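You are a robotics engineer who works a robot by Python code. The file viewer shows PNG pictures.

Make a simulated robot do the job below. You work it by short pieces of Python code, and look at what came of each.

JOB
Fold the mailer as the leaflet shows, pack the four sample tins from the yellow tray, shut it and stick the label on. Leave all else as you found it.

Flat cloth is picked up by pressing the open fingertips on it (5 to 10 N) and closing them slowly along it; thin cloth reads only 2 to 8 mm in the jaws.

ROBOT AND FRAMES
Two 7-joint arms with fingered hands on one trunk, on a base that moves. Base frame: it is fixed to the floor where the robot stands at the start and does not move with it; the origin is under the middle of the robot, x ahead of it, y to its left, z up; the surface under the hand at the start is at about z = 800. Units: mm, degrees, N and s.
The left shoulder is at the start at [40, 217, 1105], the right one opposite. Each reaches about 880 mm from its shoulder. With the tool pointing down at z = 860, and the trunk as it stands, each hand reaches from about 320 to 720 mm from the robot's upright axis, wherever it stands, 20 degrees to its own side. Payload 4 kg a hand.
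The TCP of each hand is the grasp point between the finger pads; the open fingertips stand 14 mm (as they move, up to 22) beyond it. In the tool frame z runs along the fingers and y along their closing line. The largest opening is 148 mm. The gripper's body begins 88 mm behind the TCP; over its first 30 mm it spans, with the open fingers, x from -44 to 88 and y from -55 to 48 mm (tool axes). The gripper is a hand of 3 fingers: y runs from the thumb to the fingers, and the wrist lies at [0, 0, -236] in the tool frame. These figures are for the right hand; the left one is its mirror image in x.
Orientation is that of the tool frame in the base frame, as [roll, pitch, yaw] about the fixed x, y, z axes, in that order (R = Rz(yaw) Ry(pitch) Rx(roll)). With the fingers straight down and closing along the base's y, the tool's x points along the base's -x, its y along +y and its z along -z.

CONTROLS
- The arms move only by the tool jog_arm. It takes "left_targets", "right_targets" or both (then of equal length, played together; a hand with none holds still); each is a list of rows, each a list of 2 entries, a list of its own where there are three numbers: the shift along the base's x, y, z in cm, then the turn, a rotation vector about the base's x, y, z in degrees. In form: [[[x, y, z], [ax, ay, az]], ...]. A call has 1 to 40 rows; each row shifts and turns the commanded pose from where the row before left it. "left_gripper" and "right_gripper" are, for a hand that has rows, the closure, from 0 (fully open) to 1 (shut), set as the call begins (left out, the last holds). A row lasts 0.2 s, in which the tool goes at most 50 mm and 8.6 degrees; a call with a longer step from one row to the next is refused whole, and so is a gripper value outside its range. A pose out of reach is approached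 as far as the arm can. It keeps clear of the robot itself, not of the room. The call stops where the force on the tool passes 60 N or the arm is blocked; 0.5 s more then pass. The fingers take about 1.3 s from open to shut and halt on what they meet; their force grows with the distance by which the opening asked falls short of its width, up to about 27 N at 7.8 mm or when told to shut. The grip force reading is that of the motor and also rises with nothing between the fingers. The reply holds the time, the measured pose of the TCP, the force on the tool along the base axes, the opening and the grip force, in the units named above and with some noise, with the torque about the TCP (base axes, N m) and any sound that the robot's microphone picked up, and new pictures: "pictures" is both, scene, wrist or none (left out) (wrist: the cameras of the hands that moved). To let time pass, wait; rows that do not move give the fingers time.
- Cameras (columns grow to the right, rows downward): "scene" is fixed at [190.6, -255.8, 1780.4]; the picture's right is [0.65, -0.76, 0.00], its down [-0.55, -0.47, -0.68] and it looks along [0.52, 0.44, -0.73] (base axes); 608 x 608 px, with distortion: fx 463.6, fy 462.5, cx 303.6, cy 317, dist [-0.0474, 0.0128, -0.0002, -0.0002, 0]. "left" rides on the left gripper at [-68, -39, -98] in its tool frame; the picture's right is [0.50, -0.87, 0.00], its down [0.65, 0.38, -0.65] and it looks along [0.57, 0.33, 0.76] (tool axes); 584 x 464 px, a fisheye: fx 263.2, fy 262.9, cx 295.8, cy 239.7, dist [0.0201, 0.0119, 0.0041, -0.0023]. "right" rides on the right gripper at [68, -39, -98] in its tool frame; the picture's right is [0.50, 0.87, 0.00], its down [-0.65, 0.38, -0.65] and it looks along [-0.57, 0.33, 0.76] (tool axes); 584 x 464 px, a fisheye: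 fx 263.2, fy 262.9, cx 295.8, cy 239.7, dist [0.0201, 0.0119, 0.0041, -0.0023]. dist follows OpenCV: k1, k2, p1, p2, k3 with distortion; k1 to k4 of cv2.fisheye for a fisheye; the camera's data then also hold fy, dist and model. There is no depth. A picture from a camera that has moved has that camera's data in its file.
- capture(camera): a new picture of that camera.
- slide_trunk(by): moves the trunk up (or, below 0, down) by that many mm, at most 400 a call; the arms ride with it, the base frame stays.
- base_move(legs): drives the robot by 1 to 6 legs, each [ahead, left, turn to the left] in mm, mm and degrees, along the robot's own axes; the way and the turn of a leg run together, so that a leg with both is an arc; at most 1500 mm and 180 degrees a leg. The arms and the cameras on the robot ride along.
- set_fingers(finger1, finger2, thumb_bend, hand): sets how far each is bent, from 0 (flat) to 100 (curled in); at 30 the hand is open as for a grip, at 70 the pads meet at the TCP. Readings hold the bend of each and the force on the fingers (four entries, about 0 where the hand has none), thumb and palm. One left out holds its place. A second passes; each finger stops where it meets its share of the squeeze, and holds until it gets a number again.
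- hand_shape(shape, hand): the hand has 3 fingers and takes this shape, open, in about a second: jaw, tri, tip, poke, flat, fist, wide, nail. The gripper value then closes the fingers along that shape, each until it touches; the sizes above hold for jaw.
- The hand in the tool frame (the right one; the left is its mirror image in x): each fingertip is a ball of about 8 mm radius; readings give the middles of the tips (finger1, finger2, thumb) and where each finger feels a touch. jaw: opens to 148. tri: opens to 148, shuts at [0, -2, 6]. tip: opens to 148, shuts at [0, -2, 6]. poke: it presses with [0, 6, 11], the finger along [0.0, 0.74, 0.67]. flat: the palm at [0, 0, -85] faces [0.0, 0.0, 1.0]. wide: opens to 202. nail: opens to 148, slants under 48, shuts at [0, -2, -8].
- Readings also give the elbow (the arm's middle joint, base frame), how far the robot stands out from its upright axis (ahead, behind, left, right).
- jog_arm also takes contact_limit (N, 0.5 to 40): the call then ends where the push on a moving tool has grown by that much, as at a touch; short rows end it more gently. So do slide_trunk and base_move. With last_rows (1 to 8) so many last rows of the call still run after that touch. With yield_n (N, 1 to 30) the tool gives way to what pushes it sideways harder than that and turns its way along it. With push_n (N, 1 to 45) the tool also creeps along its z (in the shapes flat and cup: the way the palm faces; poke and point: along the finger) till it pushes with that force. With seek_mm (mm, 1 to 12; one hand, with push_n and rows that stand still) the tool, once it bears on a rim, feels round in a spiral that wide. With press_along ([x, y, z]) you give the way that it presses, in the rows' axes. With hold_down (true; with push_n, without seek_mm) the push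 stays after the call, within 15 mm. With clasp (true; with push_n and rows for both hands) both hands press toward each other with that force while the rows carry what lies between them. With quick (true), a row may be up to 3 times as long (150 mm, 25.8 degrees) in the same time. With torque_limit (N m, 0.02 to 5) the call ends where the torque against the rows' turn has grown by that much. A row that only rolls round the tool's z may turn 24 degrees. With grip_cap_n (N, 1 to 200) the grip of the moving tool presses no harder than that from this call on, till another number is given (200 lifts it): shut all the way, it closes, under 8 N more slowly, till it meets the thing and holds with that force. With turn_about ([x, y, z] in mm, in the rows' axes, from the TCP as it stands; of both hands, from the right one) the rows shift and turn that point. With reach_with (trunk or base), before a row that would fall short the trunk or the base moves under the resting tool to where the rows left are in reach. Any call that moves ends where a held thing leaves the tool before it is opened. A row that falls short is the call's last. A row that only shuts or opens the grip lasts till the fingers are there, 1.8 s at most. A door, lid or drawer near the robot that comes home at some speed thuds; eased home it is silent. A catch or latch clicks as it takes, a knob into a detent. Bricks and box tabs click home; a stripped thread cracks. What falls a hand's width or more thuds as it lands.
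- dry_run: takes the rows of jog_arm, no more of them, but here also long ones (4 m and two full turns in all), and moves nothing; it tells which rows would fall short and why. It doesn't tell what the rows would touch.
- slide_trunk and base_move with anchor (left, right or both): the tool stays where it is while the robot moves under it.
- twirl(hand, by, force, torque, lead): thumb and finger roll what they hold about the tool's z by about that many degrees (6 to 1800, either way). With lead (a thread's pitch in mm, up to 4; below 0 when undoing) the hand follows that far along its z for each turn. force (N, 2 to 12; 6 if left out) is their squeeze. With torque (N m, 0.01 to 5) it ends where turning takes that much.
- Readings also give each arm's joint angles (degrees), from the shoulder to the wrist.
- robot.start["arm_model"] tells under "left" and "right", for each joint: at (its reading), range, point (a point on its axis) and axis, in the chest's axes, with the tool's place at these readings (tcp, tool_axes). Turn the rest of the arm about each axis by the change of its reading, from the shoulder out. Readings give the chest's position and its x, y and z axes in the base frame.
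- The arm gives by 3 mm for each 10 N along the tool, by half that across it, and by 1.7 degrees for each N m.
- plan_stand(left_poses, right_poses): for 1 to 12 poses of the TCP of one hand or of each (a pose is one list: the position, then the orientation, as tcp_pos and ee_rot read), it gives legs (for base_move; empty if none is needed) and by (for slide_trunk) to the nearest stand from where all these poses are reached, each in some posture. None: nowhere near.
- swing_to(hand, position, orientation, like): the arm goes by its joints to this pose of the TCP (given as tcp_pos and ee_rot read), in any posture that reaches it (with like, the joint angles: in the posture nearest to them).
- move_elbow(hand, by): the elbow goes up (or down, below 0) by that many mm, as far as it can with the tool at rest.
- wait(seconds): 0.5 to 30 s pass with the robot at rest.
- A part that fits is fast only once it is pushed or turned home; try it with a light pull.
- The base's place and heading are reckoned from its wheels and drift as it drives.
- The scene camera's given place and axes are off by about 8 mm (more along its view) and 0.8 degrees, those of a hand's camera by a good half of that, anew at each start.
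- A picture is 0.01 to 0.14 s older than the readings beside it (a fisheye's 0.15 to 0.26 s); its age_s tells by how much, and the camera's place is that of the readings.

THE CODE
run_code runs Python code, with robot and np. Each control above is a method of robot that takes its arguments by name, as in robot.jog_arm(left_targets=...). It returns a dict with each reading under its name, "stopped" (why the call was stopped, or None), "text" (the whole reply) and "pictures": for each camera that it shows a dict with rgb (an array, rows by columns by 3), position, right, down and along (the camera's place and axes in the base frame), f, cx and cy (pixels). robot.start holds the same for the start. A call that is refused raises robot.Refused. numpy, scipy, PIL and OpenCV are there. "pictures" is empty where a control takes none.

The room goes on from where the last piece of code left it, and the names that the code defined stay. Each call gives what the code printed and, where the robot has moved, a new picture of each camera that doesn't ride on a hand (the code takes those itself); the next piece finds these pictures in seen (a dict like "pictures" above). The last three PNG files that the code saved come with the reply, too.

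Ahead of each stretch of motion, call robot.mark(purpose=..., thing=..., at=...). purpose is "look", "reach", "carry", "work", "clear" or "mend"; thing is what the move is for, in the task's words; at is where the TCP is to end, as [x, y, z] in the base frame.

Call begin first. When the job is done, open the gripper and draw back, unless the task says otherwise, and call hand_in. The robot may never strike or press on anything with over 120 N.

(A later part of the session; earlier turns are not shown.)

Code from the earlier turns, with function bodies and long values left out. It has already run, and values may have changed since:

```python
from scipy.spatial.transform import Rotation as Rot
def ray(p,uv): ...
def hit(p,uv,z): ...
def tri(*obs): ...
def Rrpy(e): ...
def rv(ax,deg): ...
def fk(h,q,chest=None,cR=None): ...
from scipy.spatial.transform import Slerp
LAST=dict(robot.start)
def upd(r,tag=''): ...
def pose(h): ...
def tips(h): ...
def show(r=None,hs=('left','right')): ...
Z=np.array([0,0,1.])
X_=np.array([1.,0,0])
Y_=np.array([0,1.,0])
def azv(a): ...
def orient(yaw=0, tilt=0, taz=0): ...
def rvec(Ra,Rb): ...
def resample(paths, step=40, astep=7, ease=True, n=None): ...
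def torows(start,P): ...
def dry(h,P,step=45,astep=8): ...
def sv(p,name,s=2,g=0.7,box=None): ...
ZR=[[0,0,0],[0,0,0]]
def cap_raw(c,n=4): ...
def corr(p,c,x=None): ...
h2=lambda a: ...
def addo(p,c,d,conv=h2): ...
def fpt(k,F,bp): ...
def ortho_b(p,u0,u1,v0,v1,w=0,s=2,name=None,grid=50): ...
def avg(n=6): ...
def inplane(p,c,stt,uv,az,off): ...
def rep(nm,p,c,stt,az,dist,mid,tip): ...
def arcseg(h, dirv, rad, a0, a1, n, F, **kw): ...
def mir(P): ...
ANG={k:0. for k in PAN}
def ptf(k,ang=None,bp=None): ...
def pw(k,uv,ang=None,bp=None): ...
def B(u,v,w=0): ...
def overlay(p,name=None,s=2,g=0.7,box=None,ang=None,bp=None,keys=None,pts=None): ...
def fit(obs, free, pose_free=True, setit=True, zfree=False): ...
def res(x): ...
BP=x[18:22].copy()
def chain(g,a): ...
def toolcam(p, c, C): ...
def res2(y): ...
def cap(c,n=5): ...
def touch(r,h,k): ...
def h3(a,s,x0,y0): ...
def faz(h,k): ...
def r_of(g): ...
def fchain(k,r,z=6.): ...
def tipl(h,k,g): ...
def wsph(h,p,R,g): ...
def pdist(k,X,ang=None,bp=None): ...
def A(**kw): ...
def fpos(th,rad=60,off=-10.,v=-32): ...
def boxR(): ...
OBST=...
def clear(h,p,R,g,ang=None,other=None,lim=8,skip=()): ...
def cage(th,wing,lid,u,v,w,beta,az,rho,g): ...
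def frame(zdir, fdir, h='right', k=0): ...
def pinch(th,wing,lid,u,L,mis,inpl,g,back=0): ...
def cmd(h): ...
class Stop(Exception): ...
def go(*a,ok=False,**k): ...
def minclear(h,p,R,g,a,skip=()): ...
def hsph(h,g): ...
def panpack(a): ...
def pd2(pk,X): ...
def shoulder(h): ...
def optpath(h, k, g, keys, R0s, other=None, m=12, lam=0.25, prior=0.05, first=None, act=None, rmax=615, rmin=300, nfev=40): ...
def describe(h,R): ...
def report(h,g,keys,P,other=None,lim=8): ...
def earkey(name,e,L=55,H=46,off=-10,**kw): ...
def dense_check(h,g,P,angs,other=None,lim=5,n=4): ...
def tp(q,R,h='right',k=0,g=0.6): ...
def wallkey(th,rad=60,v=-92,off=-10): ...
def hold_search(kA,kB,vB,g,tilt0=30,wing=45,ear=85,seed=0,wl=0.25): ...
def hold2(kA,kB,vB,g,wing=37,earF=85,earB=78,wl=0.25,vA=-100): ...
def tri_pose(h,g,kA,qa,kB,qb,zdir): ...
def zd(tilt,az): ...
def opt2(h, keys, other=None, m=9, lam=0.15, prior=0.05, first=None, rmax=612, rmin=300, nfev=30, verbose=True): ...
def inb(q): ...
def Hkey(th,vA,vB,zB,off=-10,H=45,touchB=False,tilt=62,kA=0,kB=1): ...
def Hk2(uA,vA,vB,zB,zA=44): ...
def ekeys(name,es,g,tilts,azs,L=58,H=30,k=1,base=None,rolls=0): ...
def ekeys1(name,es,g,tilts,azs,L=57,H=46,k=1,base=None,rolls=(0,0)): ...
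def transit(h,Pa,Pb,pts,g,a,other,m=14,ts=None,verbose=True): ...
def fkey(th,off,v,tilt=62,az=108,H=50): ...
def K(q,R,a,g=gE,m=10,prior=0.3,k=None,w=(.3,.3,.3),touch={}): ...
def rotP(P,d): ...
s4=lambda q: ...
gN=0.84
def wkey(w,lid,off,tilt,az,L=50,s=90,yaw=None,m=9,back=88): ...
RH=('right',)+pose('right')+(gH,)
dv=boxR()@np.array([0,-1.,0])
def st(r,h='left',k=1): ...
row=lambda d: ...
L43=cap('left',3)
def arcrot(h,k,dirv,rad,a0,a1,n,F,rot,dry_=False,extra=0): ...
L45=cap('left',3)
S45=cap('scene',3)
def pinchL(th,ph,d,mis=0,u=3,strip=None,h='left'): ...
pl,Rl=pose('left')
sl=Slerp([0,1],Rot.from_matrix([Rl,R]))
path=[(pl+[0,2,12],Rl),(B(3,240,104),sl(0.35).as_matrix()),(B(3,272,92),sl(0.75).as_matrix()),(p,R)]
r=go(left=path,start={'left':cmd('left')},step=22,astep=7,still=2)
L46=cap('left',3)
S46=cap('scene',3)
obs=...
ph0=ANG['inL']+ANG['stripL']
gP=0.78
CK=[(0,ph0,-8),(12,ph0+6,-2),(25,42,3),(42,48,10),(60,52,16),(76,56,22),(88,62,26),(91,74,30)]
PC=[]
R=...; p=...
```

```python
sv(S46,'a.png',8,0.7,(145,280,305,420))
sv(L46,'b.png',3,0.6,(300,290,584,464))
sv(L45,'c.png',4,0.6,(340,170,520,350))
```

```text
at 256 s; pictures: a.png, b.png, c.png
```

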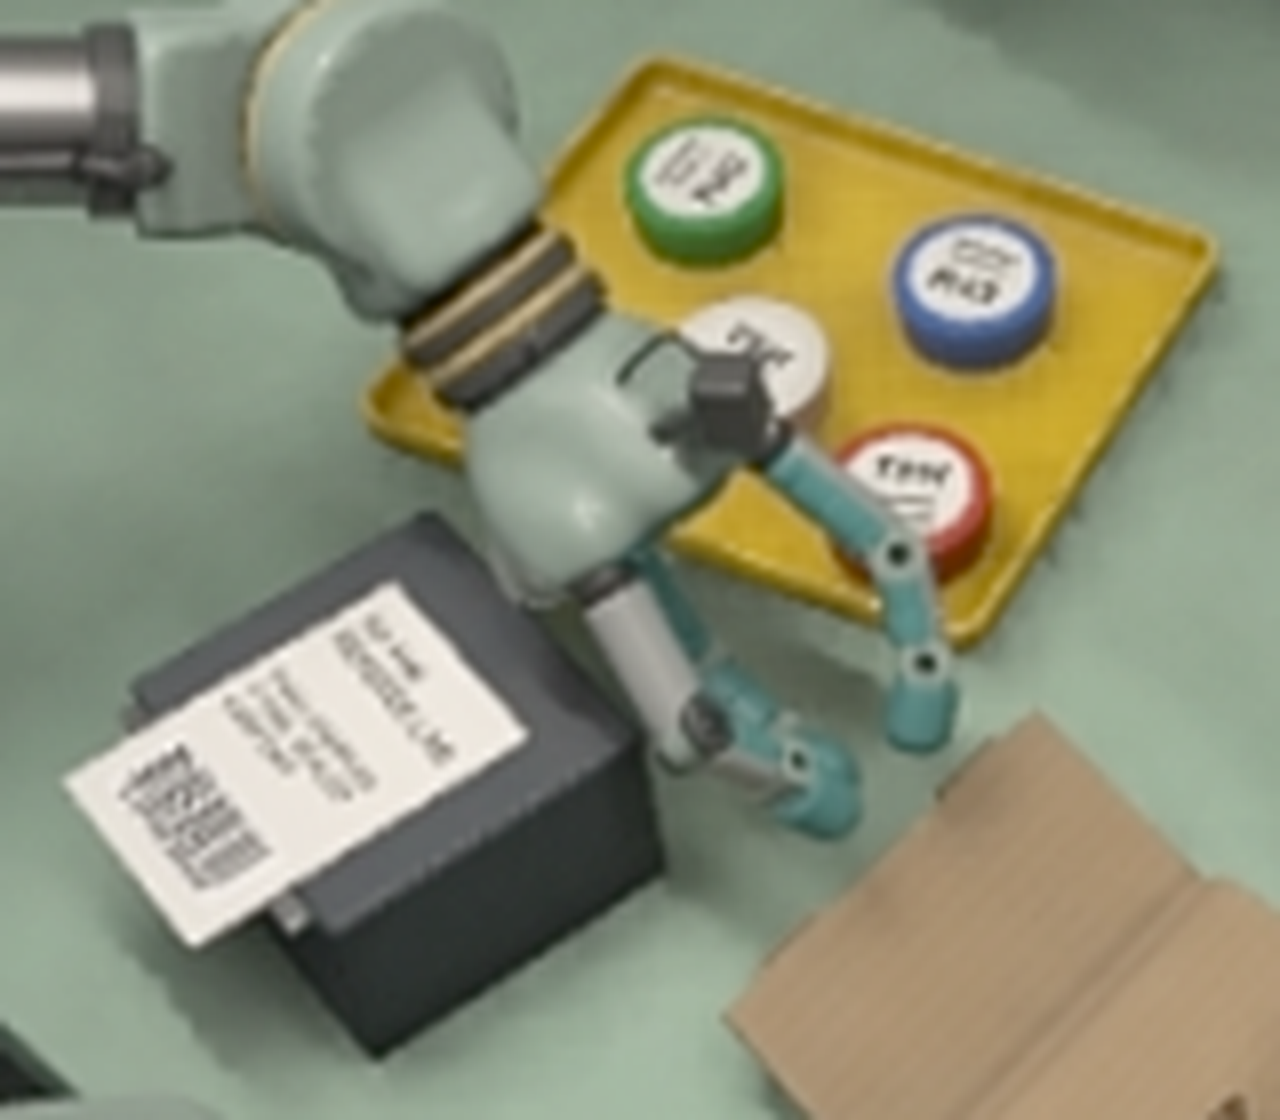

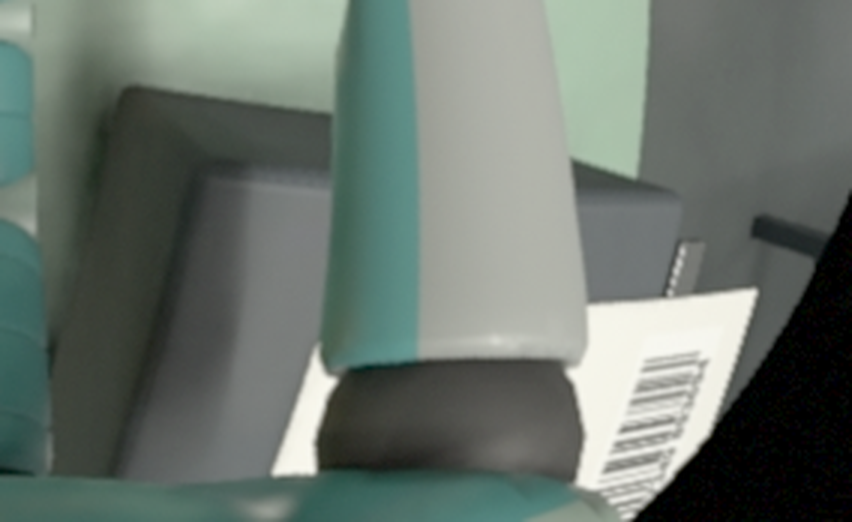

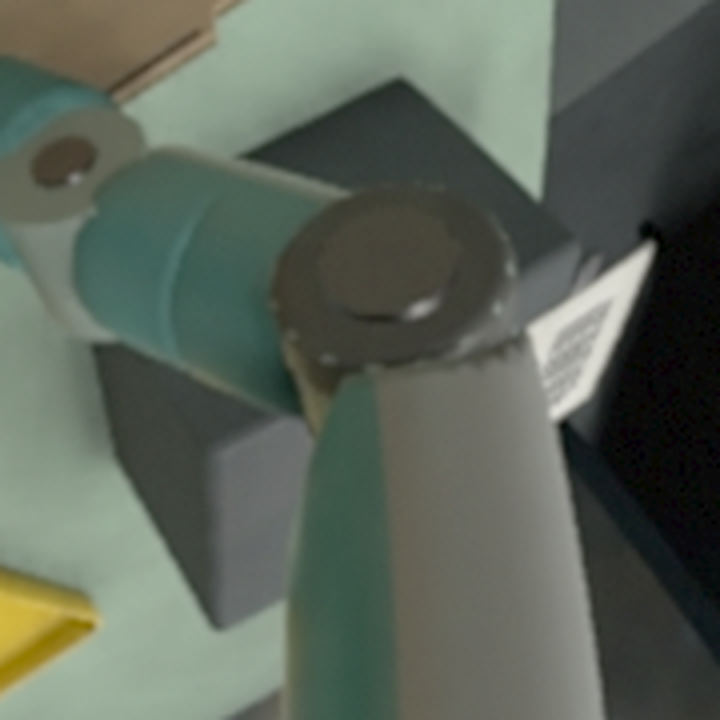

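```python
s8=lambda q:h3(q,8,145,280); l3=lambda q:h3(q,3,300,290); l4=lambda q:h3(q,4,340,170)
print('top near-right',tri((S46,s8((635,738))),(L46,l3((207,172))),(L45,l4((215,447)))))
print('top front-right',tri((S46,s8((335,935))),(L46,l3((680,195))),(L45,l4((578,245)))))
print('top back-left',tri((S46,s8((427,513))),(L45,l4((220,628)))))
print('label corner',tri((S46,s8((195,947))),(L46,l3((757,289))),(L45,l4((657,241)))))
print('base',hit(S46,s8((665,872)),800),hit(L46,l3((122,88)),800),hit(S46,s8((378,1060)),800),hit(L45,l4((402,78)),800))
print('tray',[hit(S46,s8(q),815).round() for q in((968,640),(1216,245),(655,58),(362,405))],tri((S46,s8((968,640))),(L45,h2((512,578)))),tri((S46,s8((1216,245))),(L46,h2((42,638)))))
for n,qs,o in(('red',(912,484),[(L45,(520,655)),(L43,(476,848))]),('blue',(974,268),[(L45,(470,725)),(L46,(122,782))])):
    print(n,tri((S46,s8(qs)),*[(p,h2(q)) for p,q in o]))
```

```text
top near-right (array([578.59, 306.5 , 868.47]), [np.float64(1.9852231491744463), np.float64(0.8089279127546223), np.float64(1.3509777533538232)])
top front-right (array([475.  , 321.07, 870.37]), [np.float64(1.3267801930367729), np.float64(0.9216751927405935), np.float64(0.591739645698427)])
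top back-left (array([597.71, 422.36, 867.81]), [np.float64(0.85822820503009), np.float64(0.8594495997458478)])
label corner (array([444.69, 346.51, 872.87]), [np.float64(1.9793320867864912), np.float64(0.3568813851030887), np.float64(1.6892672513173779)])
base [579.34 306.16 800.  ] [581.22 303.94 800.  ] [476.23 323.37 800.  ] [475.44 319.6  800.  ]
tray [array([700., 287., 815.]), array([886., 340., 815.]), array([825., 563., 815.]), array([640., 515., 815.])] (array([702.28, 293.03, 804.77]), [np.float64(2.3719719479927805), np.float64(2.372131624920674)]) (array([883.81, 338.47, 818.95]), [np.float64(0.550300327340428), np.float64(0.5517276621657143)])
red (array([734.38, 344.05, 818.69]), [np.float64(0.7551262102332726), np.float64(1.5425938149477076), np.float64(1.820304306157945)])
blue (array([818.67, 394.48, 821.47]), [np.float64(0.4049492775581811), np.float64(1.6679368996552824), np.float64(2.0671595145223263)])
at 256 s; pictures: none, as the robot has not moved
```

```python
OBST.pop('tray'); OBST['disp']=([475,304,800],[584,440,871]); OBST['disp2']=([580,335,800],[599,424,871]); OBST['label']=([440,343,860],[575,440,876]); OBST['tray1']=([685,287,800],[890,400,826]); OBST['tray2']=([638,400,800],[880,567,826])
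uP=6
PI=[]
for d,g in((85,gP),(70,gP),(55,gP),(55,0.97)):
    p,R,a=pinchL(0,ph0,d,-13,u=uP); p=p+R@azv(30)*-2*(g<.9); print(d,describe('left',R),clear('left',p,R,g,a,RH,12)); PI.append((p,R))
CK=[(12,ph0+6,-5),(25,42,3),(42,48,10),(60,52,17),(76,55,24),(86,58,28),(91,60,32)]
PC=[]
for th,ph,mis in CK:
    p,R,a=pinchL(th,ph,55,mis,u=uP); PC.append((p,R)); print(th,ph,describe('left',R),inb(p).round(),clear('left',p,R,0.97,a,RH,16))
print(dry('left',PI[:3]+PC))
```

```text
85 tilt 45 az 92 ['inL/f0T 9', 'DISP2/f1p 5']
70 tilt 45 az 92 ['inL/f2T 8', 'DISP2/f1p 8']
55 tilt 45 az 92 ['inL/f0T 8', 'table/f1m 9', 'DISP/body 10']
55 tilt 45 az 92 ['inL/f1T -2', 'DISP/body 9', 'DISP2/body 12']
12 38.254482414745205 tilt 35 az 92 [  6. 238.  66.] ['inL/f1T -2']
25 42 tilt 26 az 92 [  6. 217.  93.] ['inL/f1T -2']
42 48 tilt 10 az 92 [  6. 180. 117.] ['inL/f1T -2']
60 52 tilt 5 az 272 [  6. 138. 128.] ['inL/f1T -2']
76 55 tilt 17 az 272 [  6. 100. 127.] ['inL/f2d -3']
86 58 tilt 26 az 272 [  6.  77. 119.] ['inL/f2d -5']
91 60 tilt 29 az 272 [  6.  66. 113.] ['inL/f2d -6', 'HAND cam/f2m 28']
every row is in reach
left fingertips at the last pose, as now bent (base frame): [[642.0, 32.0, 904.0], [624.0, 56.0, 919.0], [608.0, 30.0, 904.0]]
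at 256 s; pictures: scene
```

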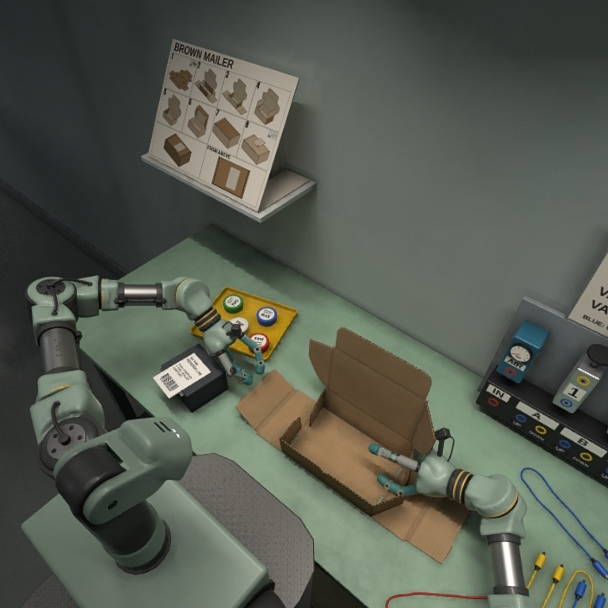

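```python
CK=[(12,ph0+6,-5),(25,41,2),(42,45,8),(60,47,14),(76,49,19),(86,50,22),(91,53,23)]
PC=[pinchL(th,ph,55,mis,u=uP)[:2] for th,ph,mis in CK]
robot.mark(purpose='reach',thing='left inner wall of the mailer (pinch its edge)',at=PI[2][0].round().tolist())
r=go(left=PI[:3],lg=gP,step=14,astep=5); st(r)
assert max(LAST['left_finger forces'])<2
r=go(left=PI[3:],lg=1.0,grip_cap_n=10,still=4); st(r); print(LAST['left_grip_width'],r.get('left_touch'))
robot.mark(purpose='work',thing='left side wall of the mailer (raise it)',at=PC[-1][0].round().tolist())
r=go(left=PC[:3],step=14,astep=5,still=2); st(r); show(r)
L47=cap('left',3);S47=cap('scene',3)
ANG.update(outL=42,stripL=7,inL=38)
overlay(S47,'a.png',4,0.7,(200,260,490,550));overlay(L47,'c.png',2)
```

```text
t 257.5 tip [  6.3 260.9  15.3] F [0.5 0.1 0.6] ff [0.0, 0.0, 0.0, 0.1, 0.1] touch None None
t 259.0 tip [  7.2 258.5  21.4] F [-0.1  1.   0.4] ff [1.8, 2.8, 0.0, 0.1, 2.2] touch [4.9, 2.8, 6.3] None
0.1 [[-2.8, 4.4, 10.5], [4.9, 2.8, 6.3], [3.2, -3.5, 8.5]]
t 261.6 tip [  6.2 191.4 108.1] F [ 0.5  1.8 -0.6] ff [0.0, 14.6, 0.0, 0.1, 14.0] touch [3.3, 3.3, 7.6] None
stopped: None | clock 261.6
left p [618.6, 154.9, 919.0] rot [-174.8, 9.6, 122.6] F [0.4, 1.8, -0.6] T [0.07, 0.01, 0.06] w 0.6 gf 10.2 ff [0.0, 14.6, 0.0, 0.1, 14.0, 0.0]
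   tips [[623.6, 149.9, 915.8], [619.3, 163.3, 910.1], [613.1, 150.7, 914.6]] q [120.9, 39.7, -122.4, 116.6, -88.7, 70.2, -101.7] bend [71.0, 68.0, 70.0]
right p [655.3, -106.9, 858.8] rot [-113.4, -27.1, 13.9] F [2.0, -1.6, 23.6] T [-0.71, 0.61, 0.12] w 94.9 gf 0.1 ff [0.9, 23.3, 0.0, 0.0, 0.0, 0.0]
   tips [[709.5, -98.9, 855.5], [627.1, -119.6, 812.9], [627.6, -85.3, 901.8]] q [44.5, 46.5, -48.0, 94.9, -77.5, 74.2, -119.8] bend [44.0, 44.0, 44.0]
   > left_mean force: [0.99, 2.09, -0.25]
   > left_touch: [-, [3.3, 3.3, 7.6], [1.9, -3.0, 5.0]]
   > right_mean force: [2.34, -0.74, 22.87]
   > right_still pressing with: 22
   > right_touch: [[42.1, 23.8, 6.3], [-60.2, 38.7, -10.9], -]
   > left joints allow a turn about the tool's z of: [70.0, -280.0]
at 262 s; pictures: scene, a.png, c.png
```

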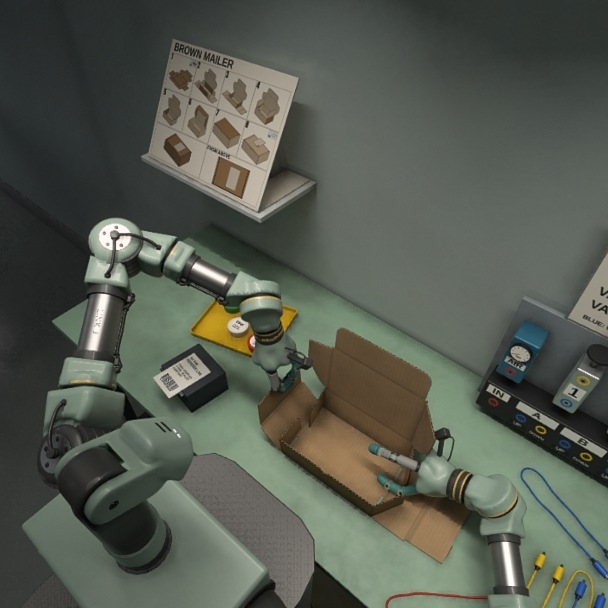

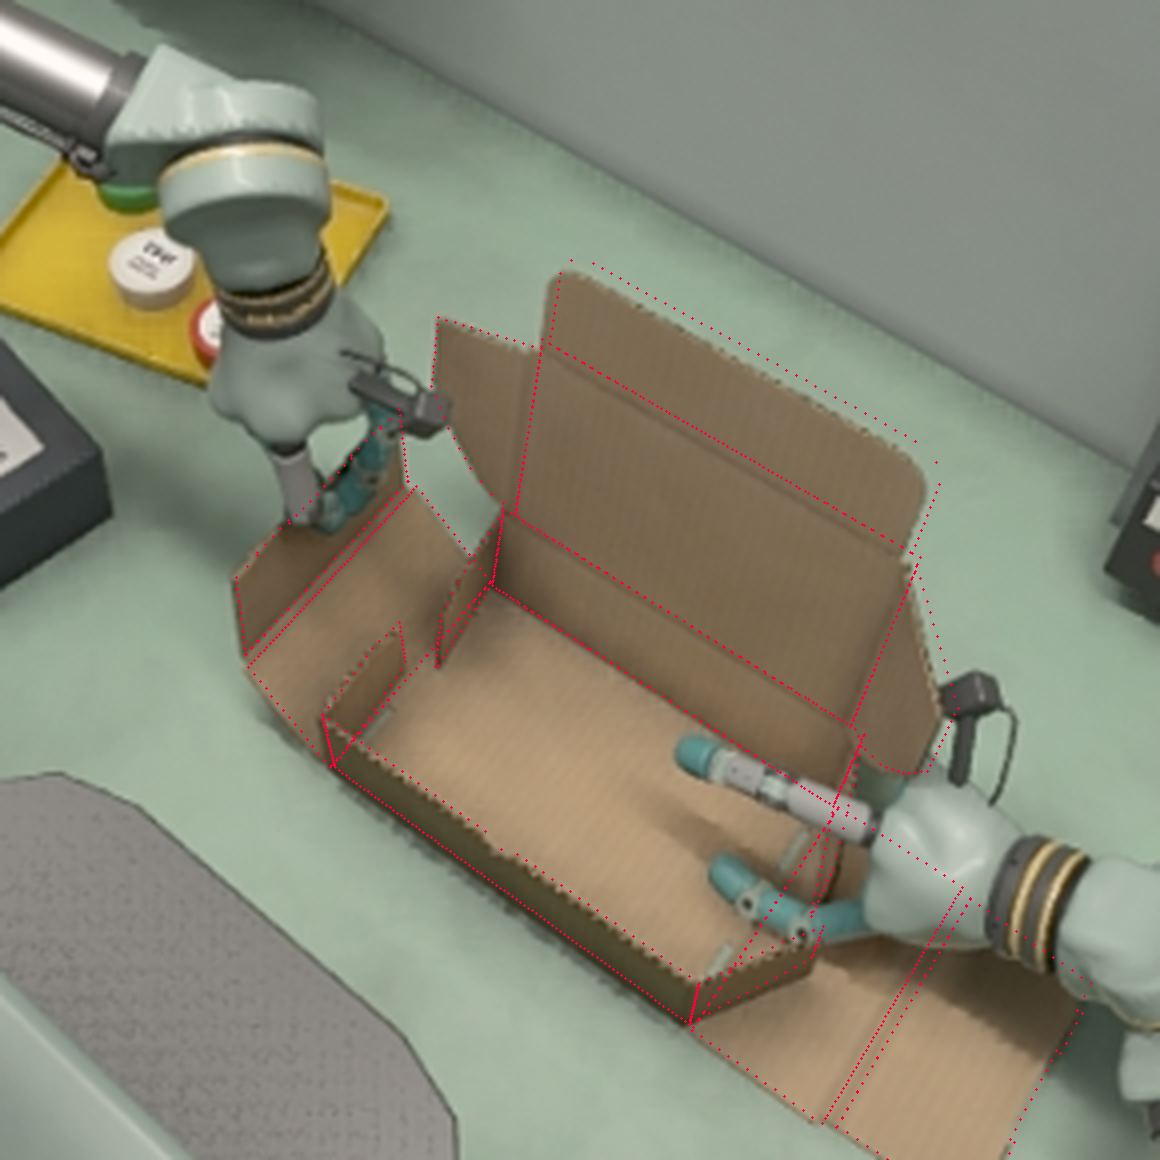

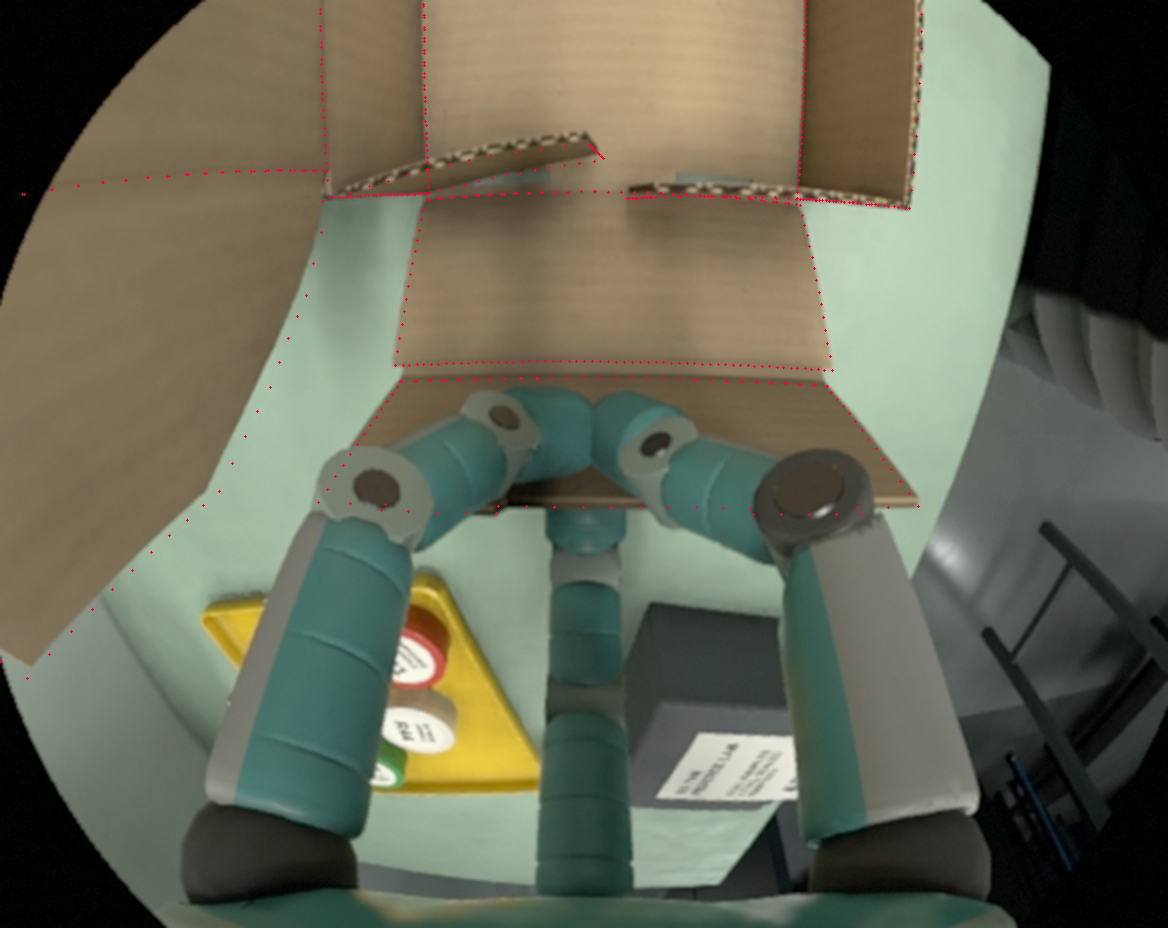

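```python
r=go(left=PC[3:],start={'left':cmd('left')},step=9,astep=3.5,still=4,contact_limit=8,ok=True); st(r); show(r)
L48=cap('left',3);S48=cap('scene',3);R48=cap('right',3)
ANG.update(outL=91,stripL=8,inL=45,earFL=90,back=86.5)
overlay(S48,'a.png',4,0.7,(200,260,490,550));overlay(L48,'c.png',2);overlay(R48,'b.png',1.5)
```

```text
t 267.7 tip [  6.   80.7 119.8] F [1.2 5.3 2.3] ff [0.0, 19.3, 0.0, 0.0, 15.8] touch [4.4, 4.0, 8.1] None
stopped: None | clock 267.7
left p [623.5, 39.8, 922.2] rot [163.0, -26.9, 126.6] F [1.0, 5.3, 2.3] T [0.25, -0.06, 0.05] w 0.6 gf 10.4 ff [0.0, 19.3, 0.0, 0.0, 15.8, 0.1]
   tips [[628.4, 38.4, 916.3], [623.4, 52.7, 921.8], [616.9, 38.2, 916.0]] q [122.4, -9.5, -129.8, 89.0, -87.1, 100.8, -103.7] bend [71.0, 68.0, 70.0]
right p [655.3, -107.3, 858.8] rot [-113.2, -26.9, 13.7] F [2.2, 0.2, 22.9] T [-0.68, 0.65, 0.05] w 94.9 gf 0.1 ff [1.2, 23.1, 0.1, 0.1, 0.0, 0.0]
   tips [[709.5, -99.4, 855.3], [626.9, -119.9, 813.0], [627.8, -85.7, 902.0]] q [44.4, 46.5, -48.0, 95.0, -77.4, 74.0, -119.7] bend [44.0, 44.0, 44.0]
   > left_mean force: [1.6, 4.12, 1.82]
   > left_touch: [-, [4.4, 4.0, 8.1], [2.1, -7.2, -0.1]]
   > right_mean force: [1.65, -0.85, 22.9]
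   > right_still pressing with: 22
   > right_touch: [[43.3, 23.8, 6.4], [-60.0, 39.1, -10.9], -]
   > left joints allow a turn about the tool's z of: [60.0, -270.0]
at 268 s; pictures: scene, a.png, c.png, b.png
```

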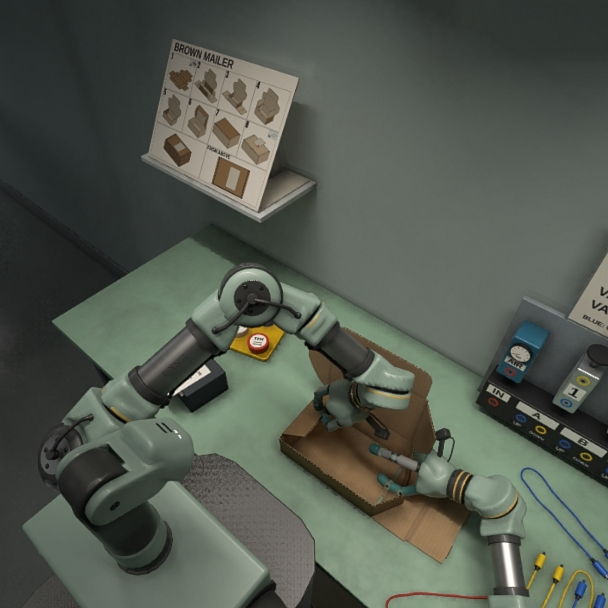

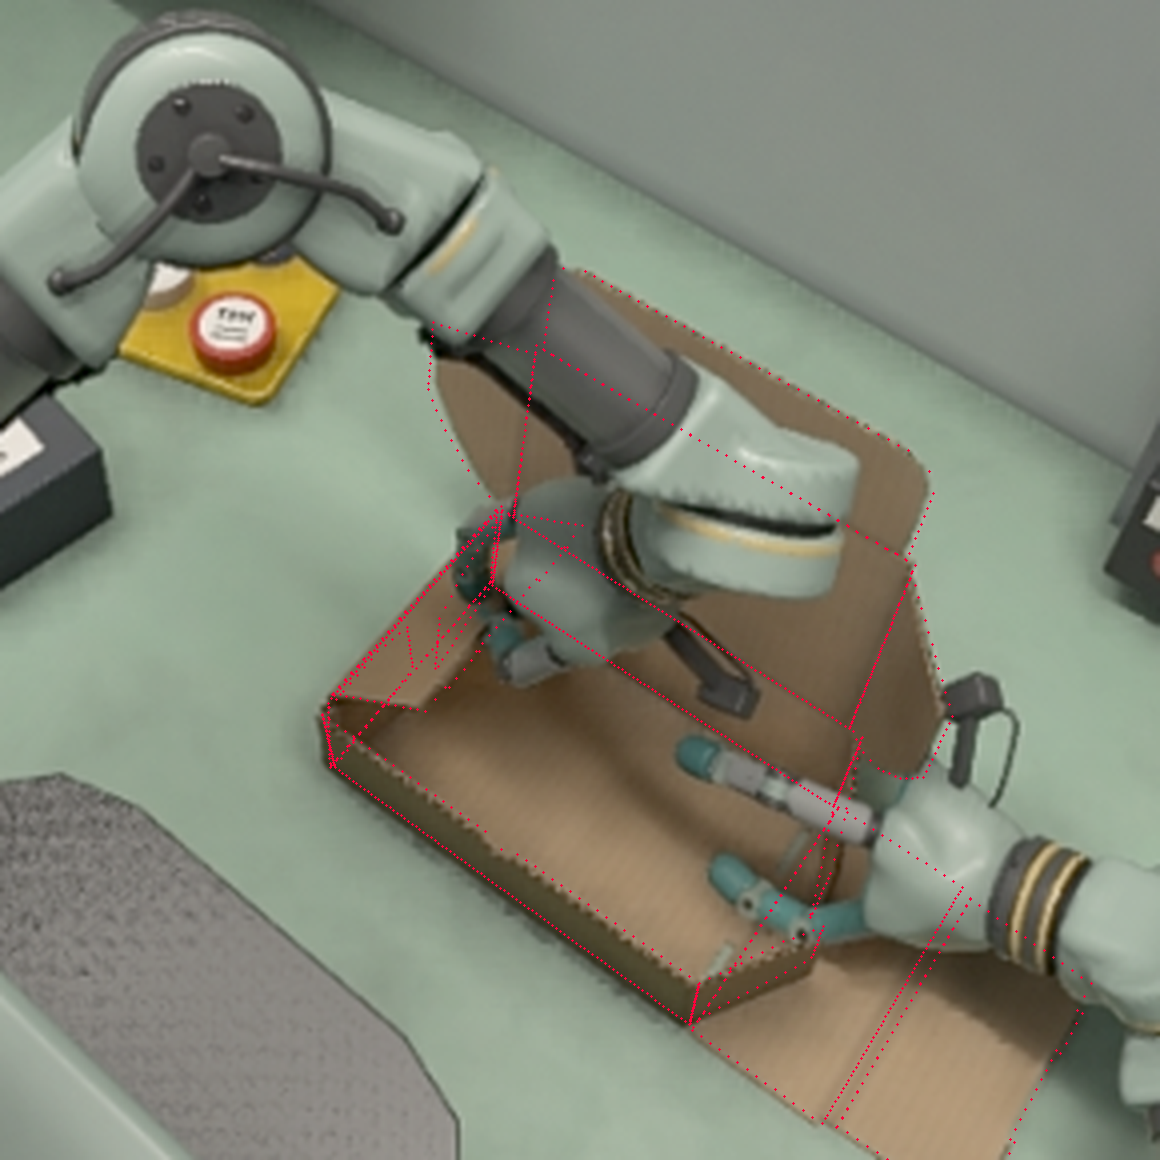

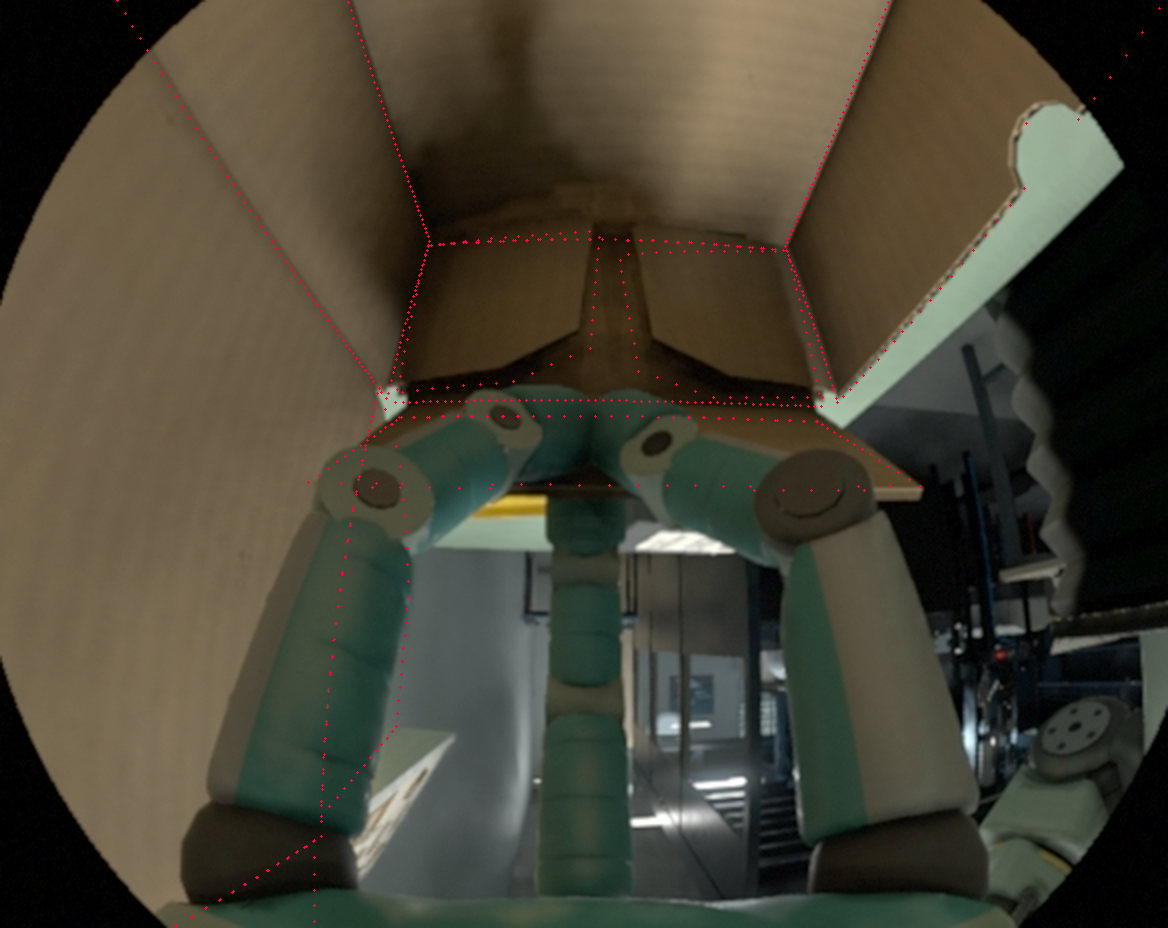

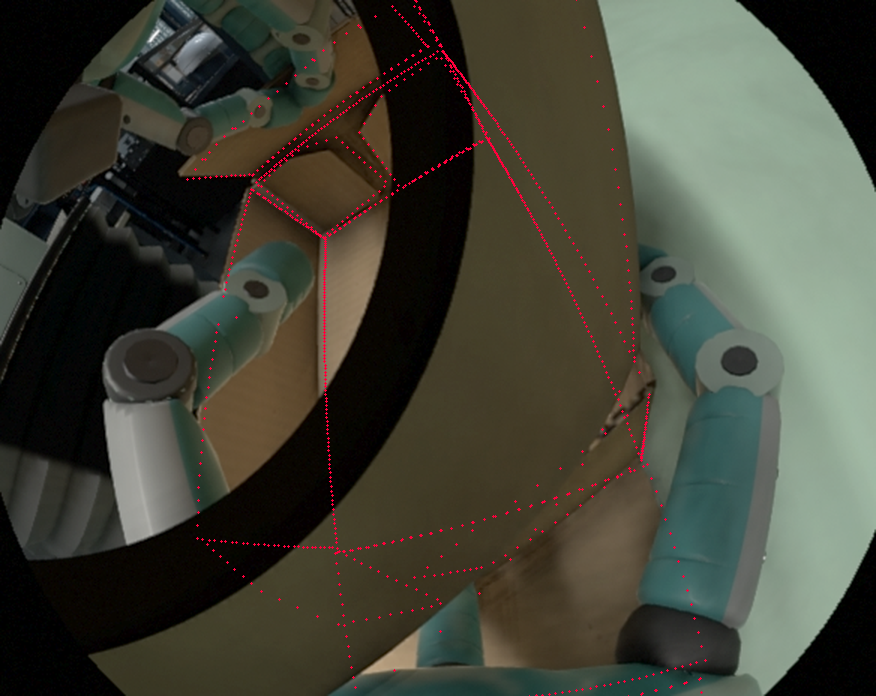

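```python
gS=0.55
pl,Rl=cmd('left'); Rs=lambda t:frame(zd(t,90+BP[2]),azv(90+BP[2])-Z*0.01 if abs(t)<80 else -Z,'left',1)
print(describe('left',Rs(50)),describe('left',Rl),rvec(Rl,Rs(-31)))
path=[(B(4,84,146),Rs(-22)),(B(2,112,178),Rs(-5)),(B(0,160,192),Rs(18)),(B(0,205,184),Rs(40)),(B(0,232,160),Rs(54))]
for a in(A(outL=48,stripL=4,inL=28),A(outL=62,stripL=4,inL=32),A(outL=75,stripL=4,inL=38)): dense_check('left',gS,[(pl,Rl)]+path,a,RH,8)
print(dry('left',path))
r=upd(robot.wait(seconds=1.5))
robot.mark(purpose='reach',thing='left inner wall of the mailer (outer face)',at=path[-1][0].round().tolist())
r=go(left=path,start={'left':(pl,Rl)},lg=gS,step=26,astep=7,still=2); show(r)
L49=cap('left',3);S49=cap('scene',3)
ANG.update(outL=60,stripL=4,inL=32)
overlay(S49,'a.png',4,0.7,(200,260,490,550));overlay(L49,'c.png',2)
```

```text
tilt 50 az 92 tilt 31 az 273 [-0.48 -0.04 -0.28]
{}
{}
{'0:inL/f1T': -9.0}
every row is in reach
left fingertips at the last pose, as now bent (base frame): [[617.0, 199.0, 961.0], [612.0, 206.0, 948.0], [605.0, 199.0, 961.0]]
stopped: None | clock 272.5
left p [610.9, 204.4, 963.8] rot [-145.2, 44.9, 136.6] F [-0.4, -0.3, 0.0] T [-0.01, 0.02, -0.01] w 65.7 gf 0.0 ff [0.0, 0.1, 0.0, 0.1, 0.0, 0.0]
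   tips [[647.6, 189.3, 977.6], [610.3, 224.7, 925.9], [576.1, 186.1, 976.4]] q [100.6, 70.1, -103.1, 110.7, -56.7, 63.2, -143.3] bend [52.0, 52.0, 52.0]
right p [655.1, -106.7, 859.0] rot [-113.5, -27.0, 13.9] F [1.7, -1.4, 23.0] T [-0.7, 0.61, 0.13] w 94.8 gf 0.0 ff [0.3, 23.1, 0.1, 0.1, 0.1, 0.1]
   tips [[709.3, -98.8, 855.6], [627.6, -119.9, 812.7], [627.5, -85.0, 902.0]] q [44.5, 46.5, -48.1, 94.7, -77.5, 74.3, -119.9] bend [44.0, 44.0, 45.0]
   > left_mean force: [-0.28, 0.08, 0.39]
   > right_mean force: [1.61, -2.23, 22.56]
   > right_still pressing with: 22
   > right_touch: [[42.0, 23.6, 4.9], [-59.7, 38.9, -10.8], -]
   > left joints allow a turn about the tool's z of: [30.0, -330.0]
at 273 s; pictures: scene, a.png, c.png
```

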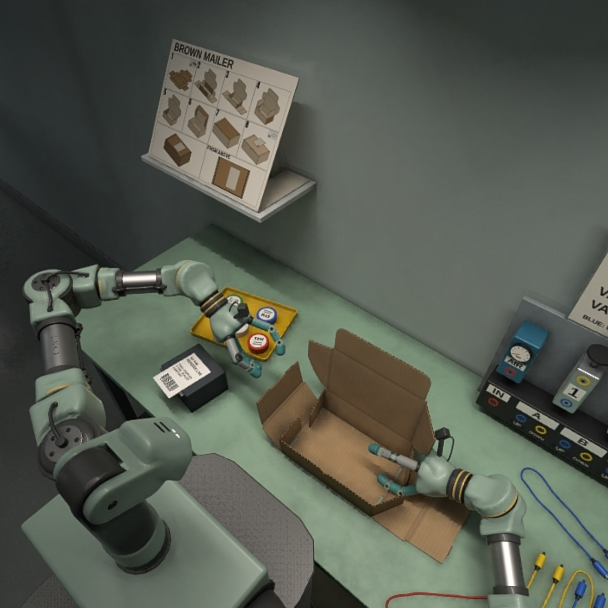

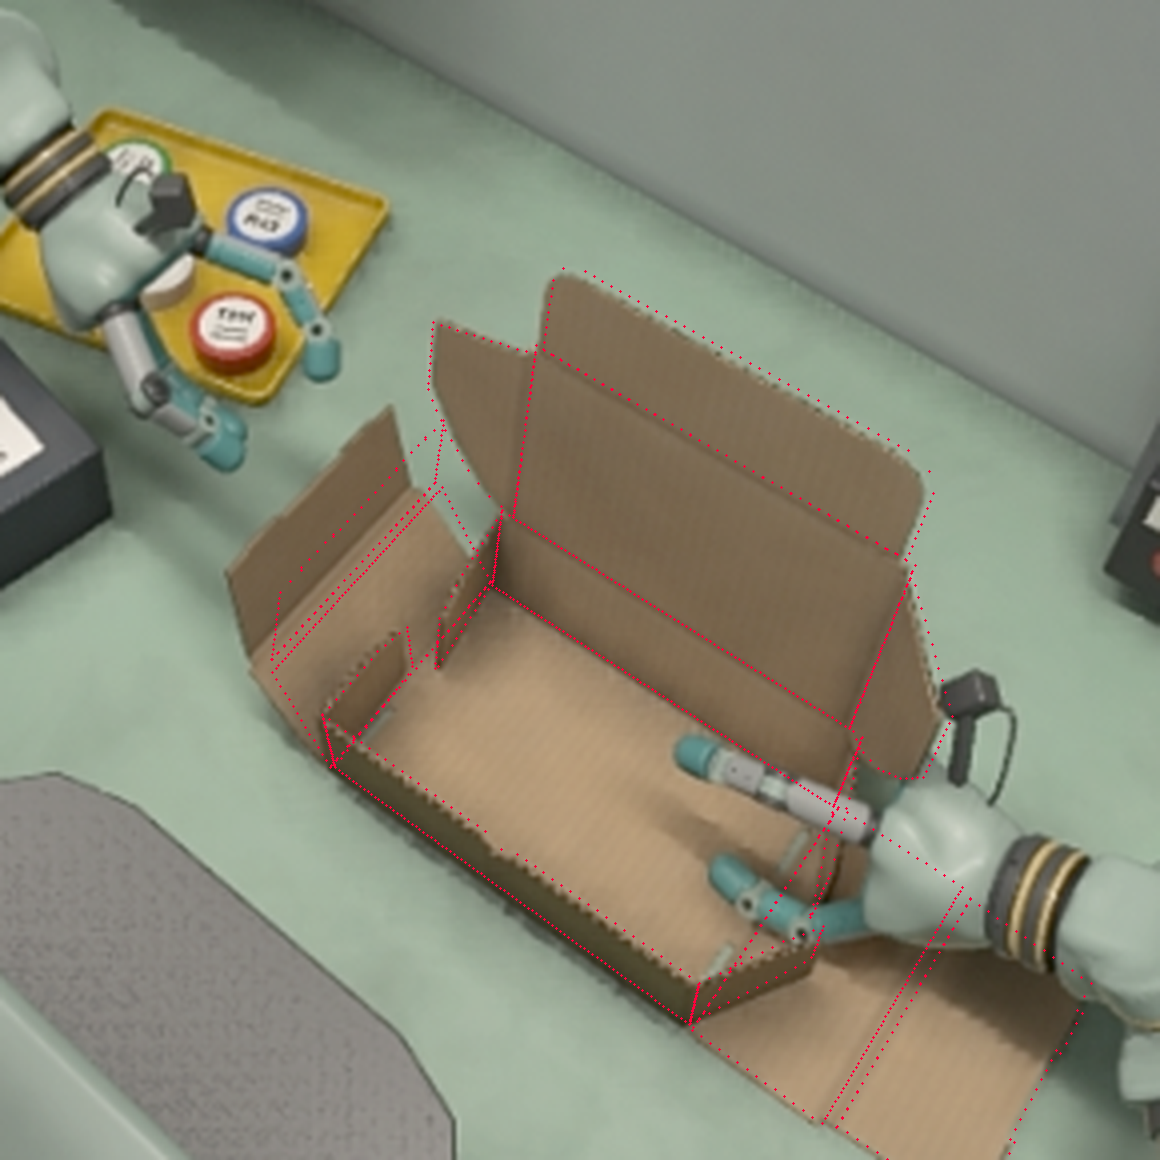

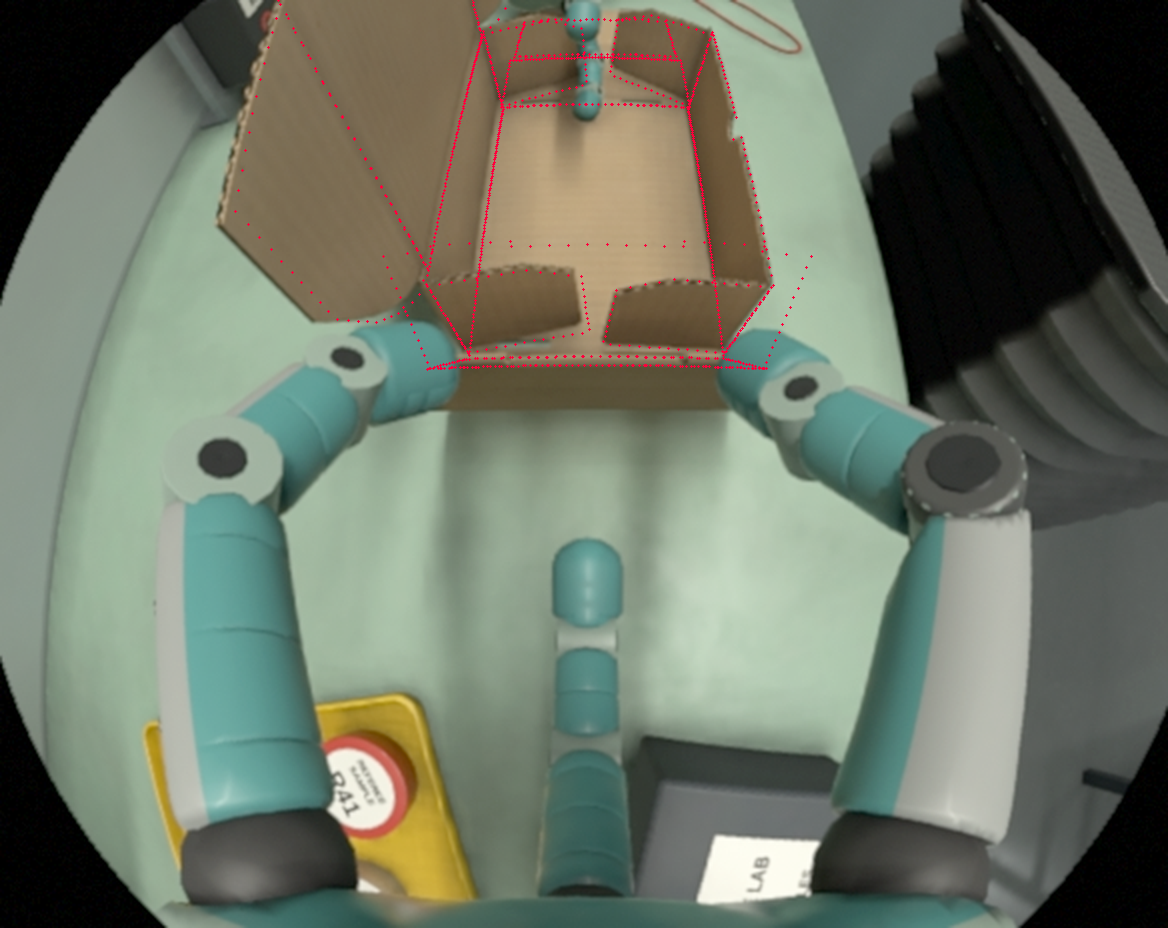

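```python
obs=[(S49,'inL',(70.2,275),s4((391,405))),(S49,'inL',(-70.2,275),s4((227,574))),(S49,'outL',(-77,196.5),s4((249,672))),(S49,'outL',(77,196.5),s4((420,487))),(L49,'base',(75.5,120),h2((466,352))),(L49,'base',(-75.5,120),h2((724,353))),(L49,'base',(75.5,-120),h2((501,103))),(L49,'base',(-75.5,-120),h2((689,103))),(L49,'front',(-151,117.5),h2((773,287))),(L49,'back',(151,117.5),h2((424,283))),(L49,'wingL',(272,175),h2((219,222)))]
fit(obs,['outL','inL','front','back','wingL'])
def Rside(t,h='left'):
    az=(90 if h=='left' else 270)+BP[2]; return orient(az-(150 if h=='left' else 270),t,az)
def sweep(v,z,t,g=gS,h='left',u=-2):
    return tp(B(u,v if h=='left' else -v,z),Rside(t,h),h,1,g)
SW=[(222,44,72,43,32),(194,46,72,52,42),(169,52,70,62,44),(147,57,66,77,44),(131.5,58,58,89,50),(131.5,55.5,42,89,75),(131.5,52,25,89,104),(131.5,46,10,89,128),(131.5,43,0,89,138)]
PS=[]
for v,z,t,th,ph in SW:
    P=sweep(v,z,t); PS.append(P); a=A(outL=th,stripL=max(4,(ph-45)*0.6),inL=ph-max(4,(ph-45)*0.6))
    print([inb(P[0]+P[1]@tipl('left',k,gS)).round().astype(int).tolist() for k in range(3)],clear('left',*P,gS,a,RH,10))
pl,Rl=pose('left'); mid=(B(-1,226,118),Rside(66))
dense_check('left',gS,[(pl,Rl),mid,PS[0]],ANG,RH,10); print(dry('left',[mid]+PS))
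```

```text
BP [620.66 -29.2    2.56 802.  ] {'outL': np.float64(43.5), 'inL': np.float64(33.8), 'front': np.float64(84.0), 'back': np.float64(85.1), 'wingL': np.float64(-1.9)} res [0.1 0.3 0.7 0.5 2.8 1.6 1.9 1.4 2.5 0.1 3.6]
[[34, 203, 103], [-2, 222, 44], [-38, 203, 103]] ['inL/f0T -0']
[[34, 175, 105], [-2, 194, 46], [-38, 175, 105]] ['inL/f0T -3']
[[34, 148, 110], [-2, 169, 52], [-38, 148, 110]] ['outL/f1T 9', 'inL/f0T -8']
[[34, 122, 114], [-2, 147, 57], [-38, 122, 114]] ['outL/f1T 3', 'inL/f0T -7']
[[34, 99, 111], [-2, 132, 58], [-38, 99, 111]] ['earFL/f1T 6', 'outL/f1T 0', 'inL/f2T -4']
[[34, 85, 97], [-2, 132, 56], [-38, 85, 97]] ['earFL/f1T 5', 'outL/f1T 1', 'inL/f0T -6']
[[34, 75, 78], [-2, 132, 52], [-38, 75, 78]] ['earFL/f1T 5', 'outL/f1T 1', 'inL/f0T -4']
[[34, 70, 57], [-2, 132, 46], [-38, 70, 57]] ['earFL/f1T 5', 'outL/f1T 1', 'inL/f0T -2']
[[34, 70, 43], [-2, 132, 43], [-38, 70, 43]] ['earFL/f1T 5', 'outL/f1T 1', 'inL/f0T -1']
{'1:inL/f2T': 9.0, '1:inL/f0T': 6.0}
every row is in reach
left fingertips at the last pose, as now bent (base frame): [[652.0, 41.0, 844.0], [613.0, 102.0, 844.0], [581.0, 38.0, 844.0]]
at 273 s; pictures: scene
```

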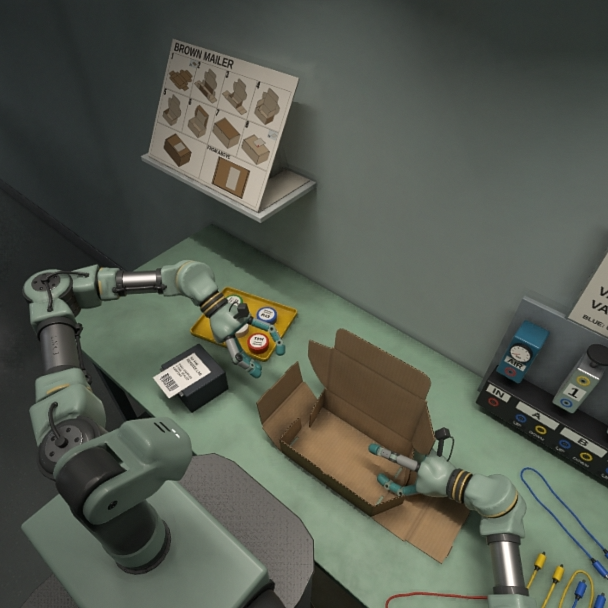

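```python
robot.mark(purpose='work',thing='left inner wall of the mailer (fold it over and down)',at=PS[-1][0].round().tolist())
r=go(left=[mid]+PS[:3],step=22,astep=6); st(r)
assert max(LAST['left_finger forces'])<6
r=go(left=PS[3:6],step=9,astep=4,still=2,contact_limit=10,ok=True); show(r)
L50=cap('left',3);S50=cap('scene',3);R50=cap('right',3)
ANG.update(outL=89,stripL=20,inL=62,earFL=98,earBL=100)
overlay(S50,'a.png',4,0.7,(200,260,490,550));overlay(L50,'c.png',2);sv(R50,'b.png',4,0.6,(80,0,360,220))
```

```text
t 274.6 tip [ -1.6 168.9  51.2] F [ 0.3 -0.1  0.2] ff [0.7, 0.0, 0.0, 0.1, 0.1] touch None None
stopped: None | clock 278.4
left p [614.2, 76.0, 889.8] rot [-156.1, 35.6, 130.4] F [-1.4, 0.0, 2.0] T [-0.03, -0.11, 0.0] w 66.2 gf 0.0 ff [2.8, 0.0, 0.0, 0.0, 0.1, 0.0]
   tips [[649.9, 58.2, 898.8], [613.0, 104.0, 857.2], [578.4, 54.7, 899.0]] q [105.5, 47.2, -118.4, 119.2, -75.6, 36.7, -102.8] bend [52.0, 52.0, 52.0]
right p [655.1, -106.7, 859.2] rot [-113.4, -27.0, 13.8] F [1.9, -1.6, 21.4] T [-0.65, 0.6, 0.1] w 94.2 gf 0.0 ff [0.7, 21.4, 0.0, 0.0, 0.1, 0.1]
   tips [[710.4, -99.2, 856.2], [627.6, -119.9, 812.9], [627.5, -85.0, 902.3]] q [44.4, 46.4, -48.1, 94.8, -77.5, 74.1, -120.0] bend [44.0, 44.0, 44.0]
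   > left_mean force: [-0.78, 1.32, 2.46]
   > left_touch: [[-34.8, 25.5, 15.3], -, -]
   > right_mean force: [1.99, -1.25, 21.64]
   > right_still pressing with: 22
   > right_touch: [[42.2, 24.2, 5.0], [-60.0, 38.9, -10.9], -]
   > left joints allow a turn about the tool's z of: [70.0, -310.0]
at 278 s; pictures: scene, a.png, c.png, b.png
```

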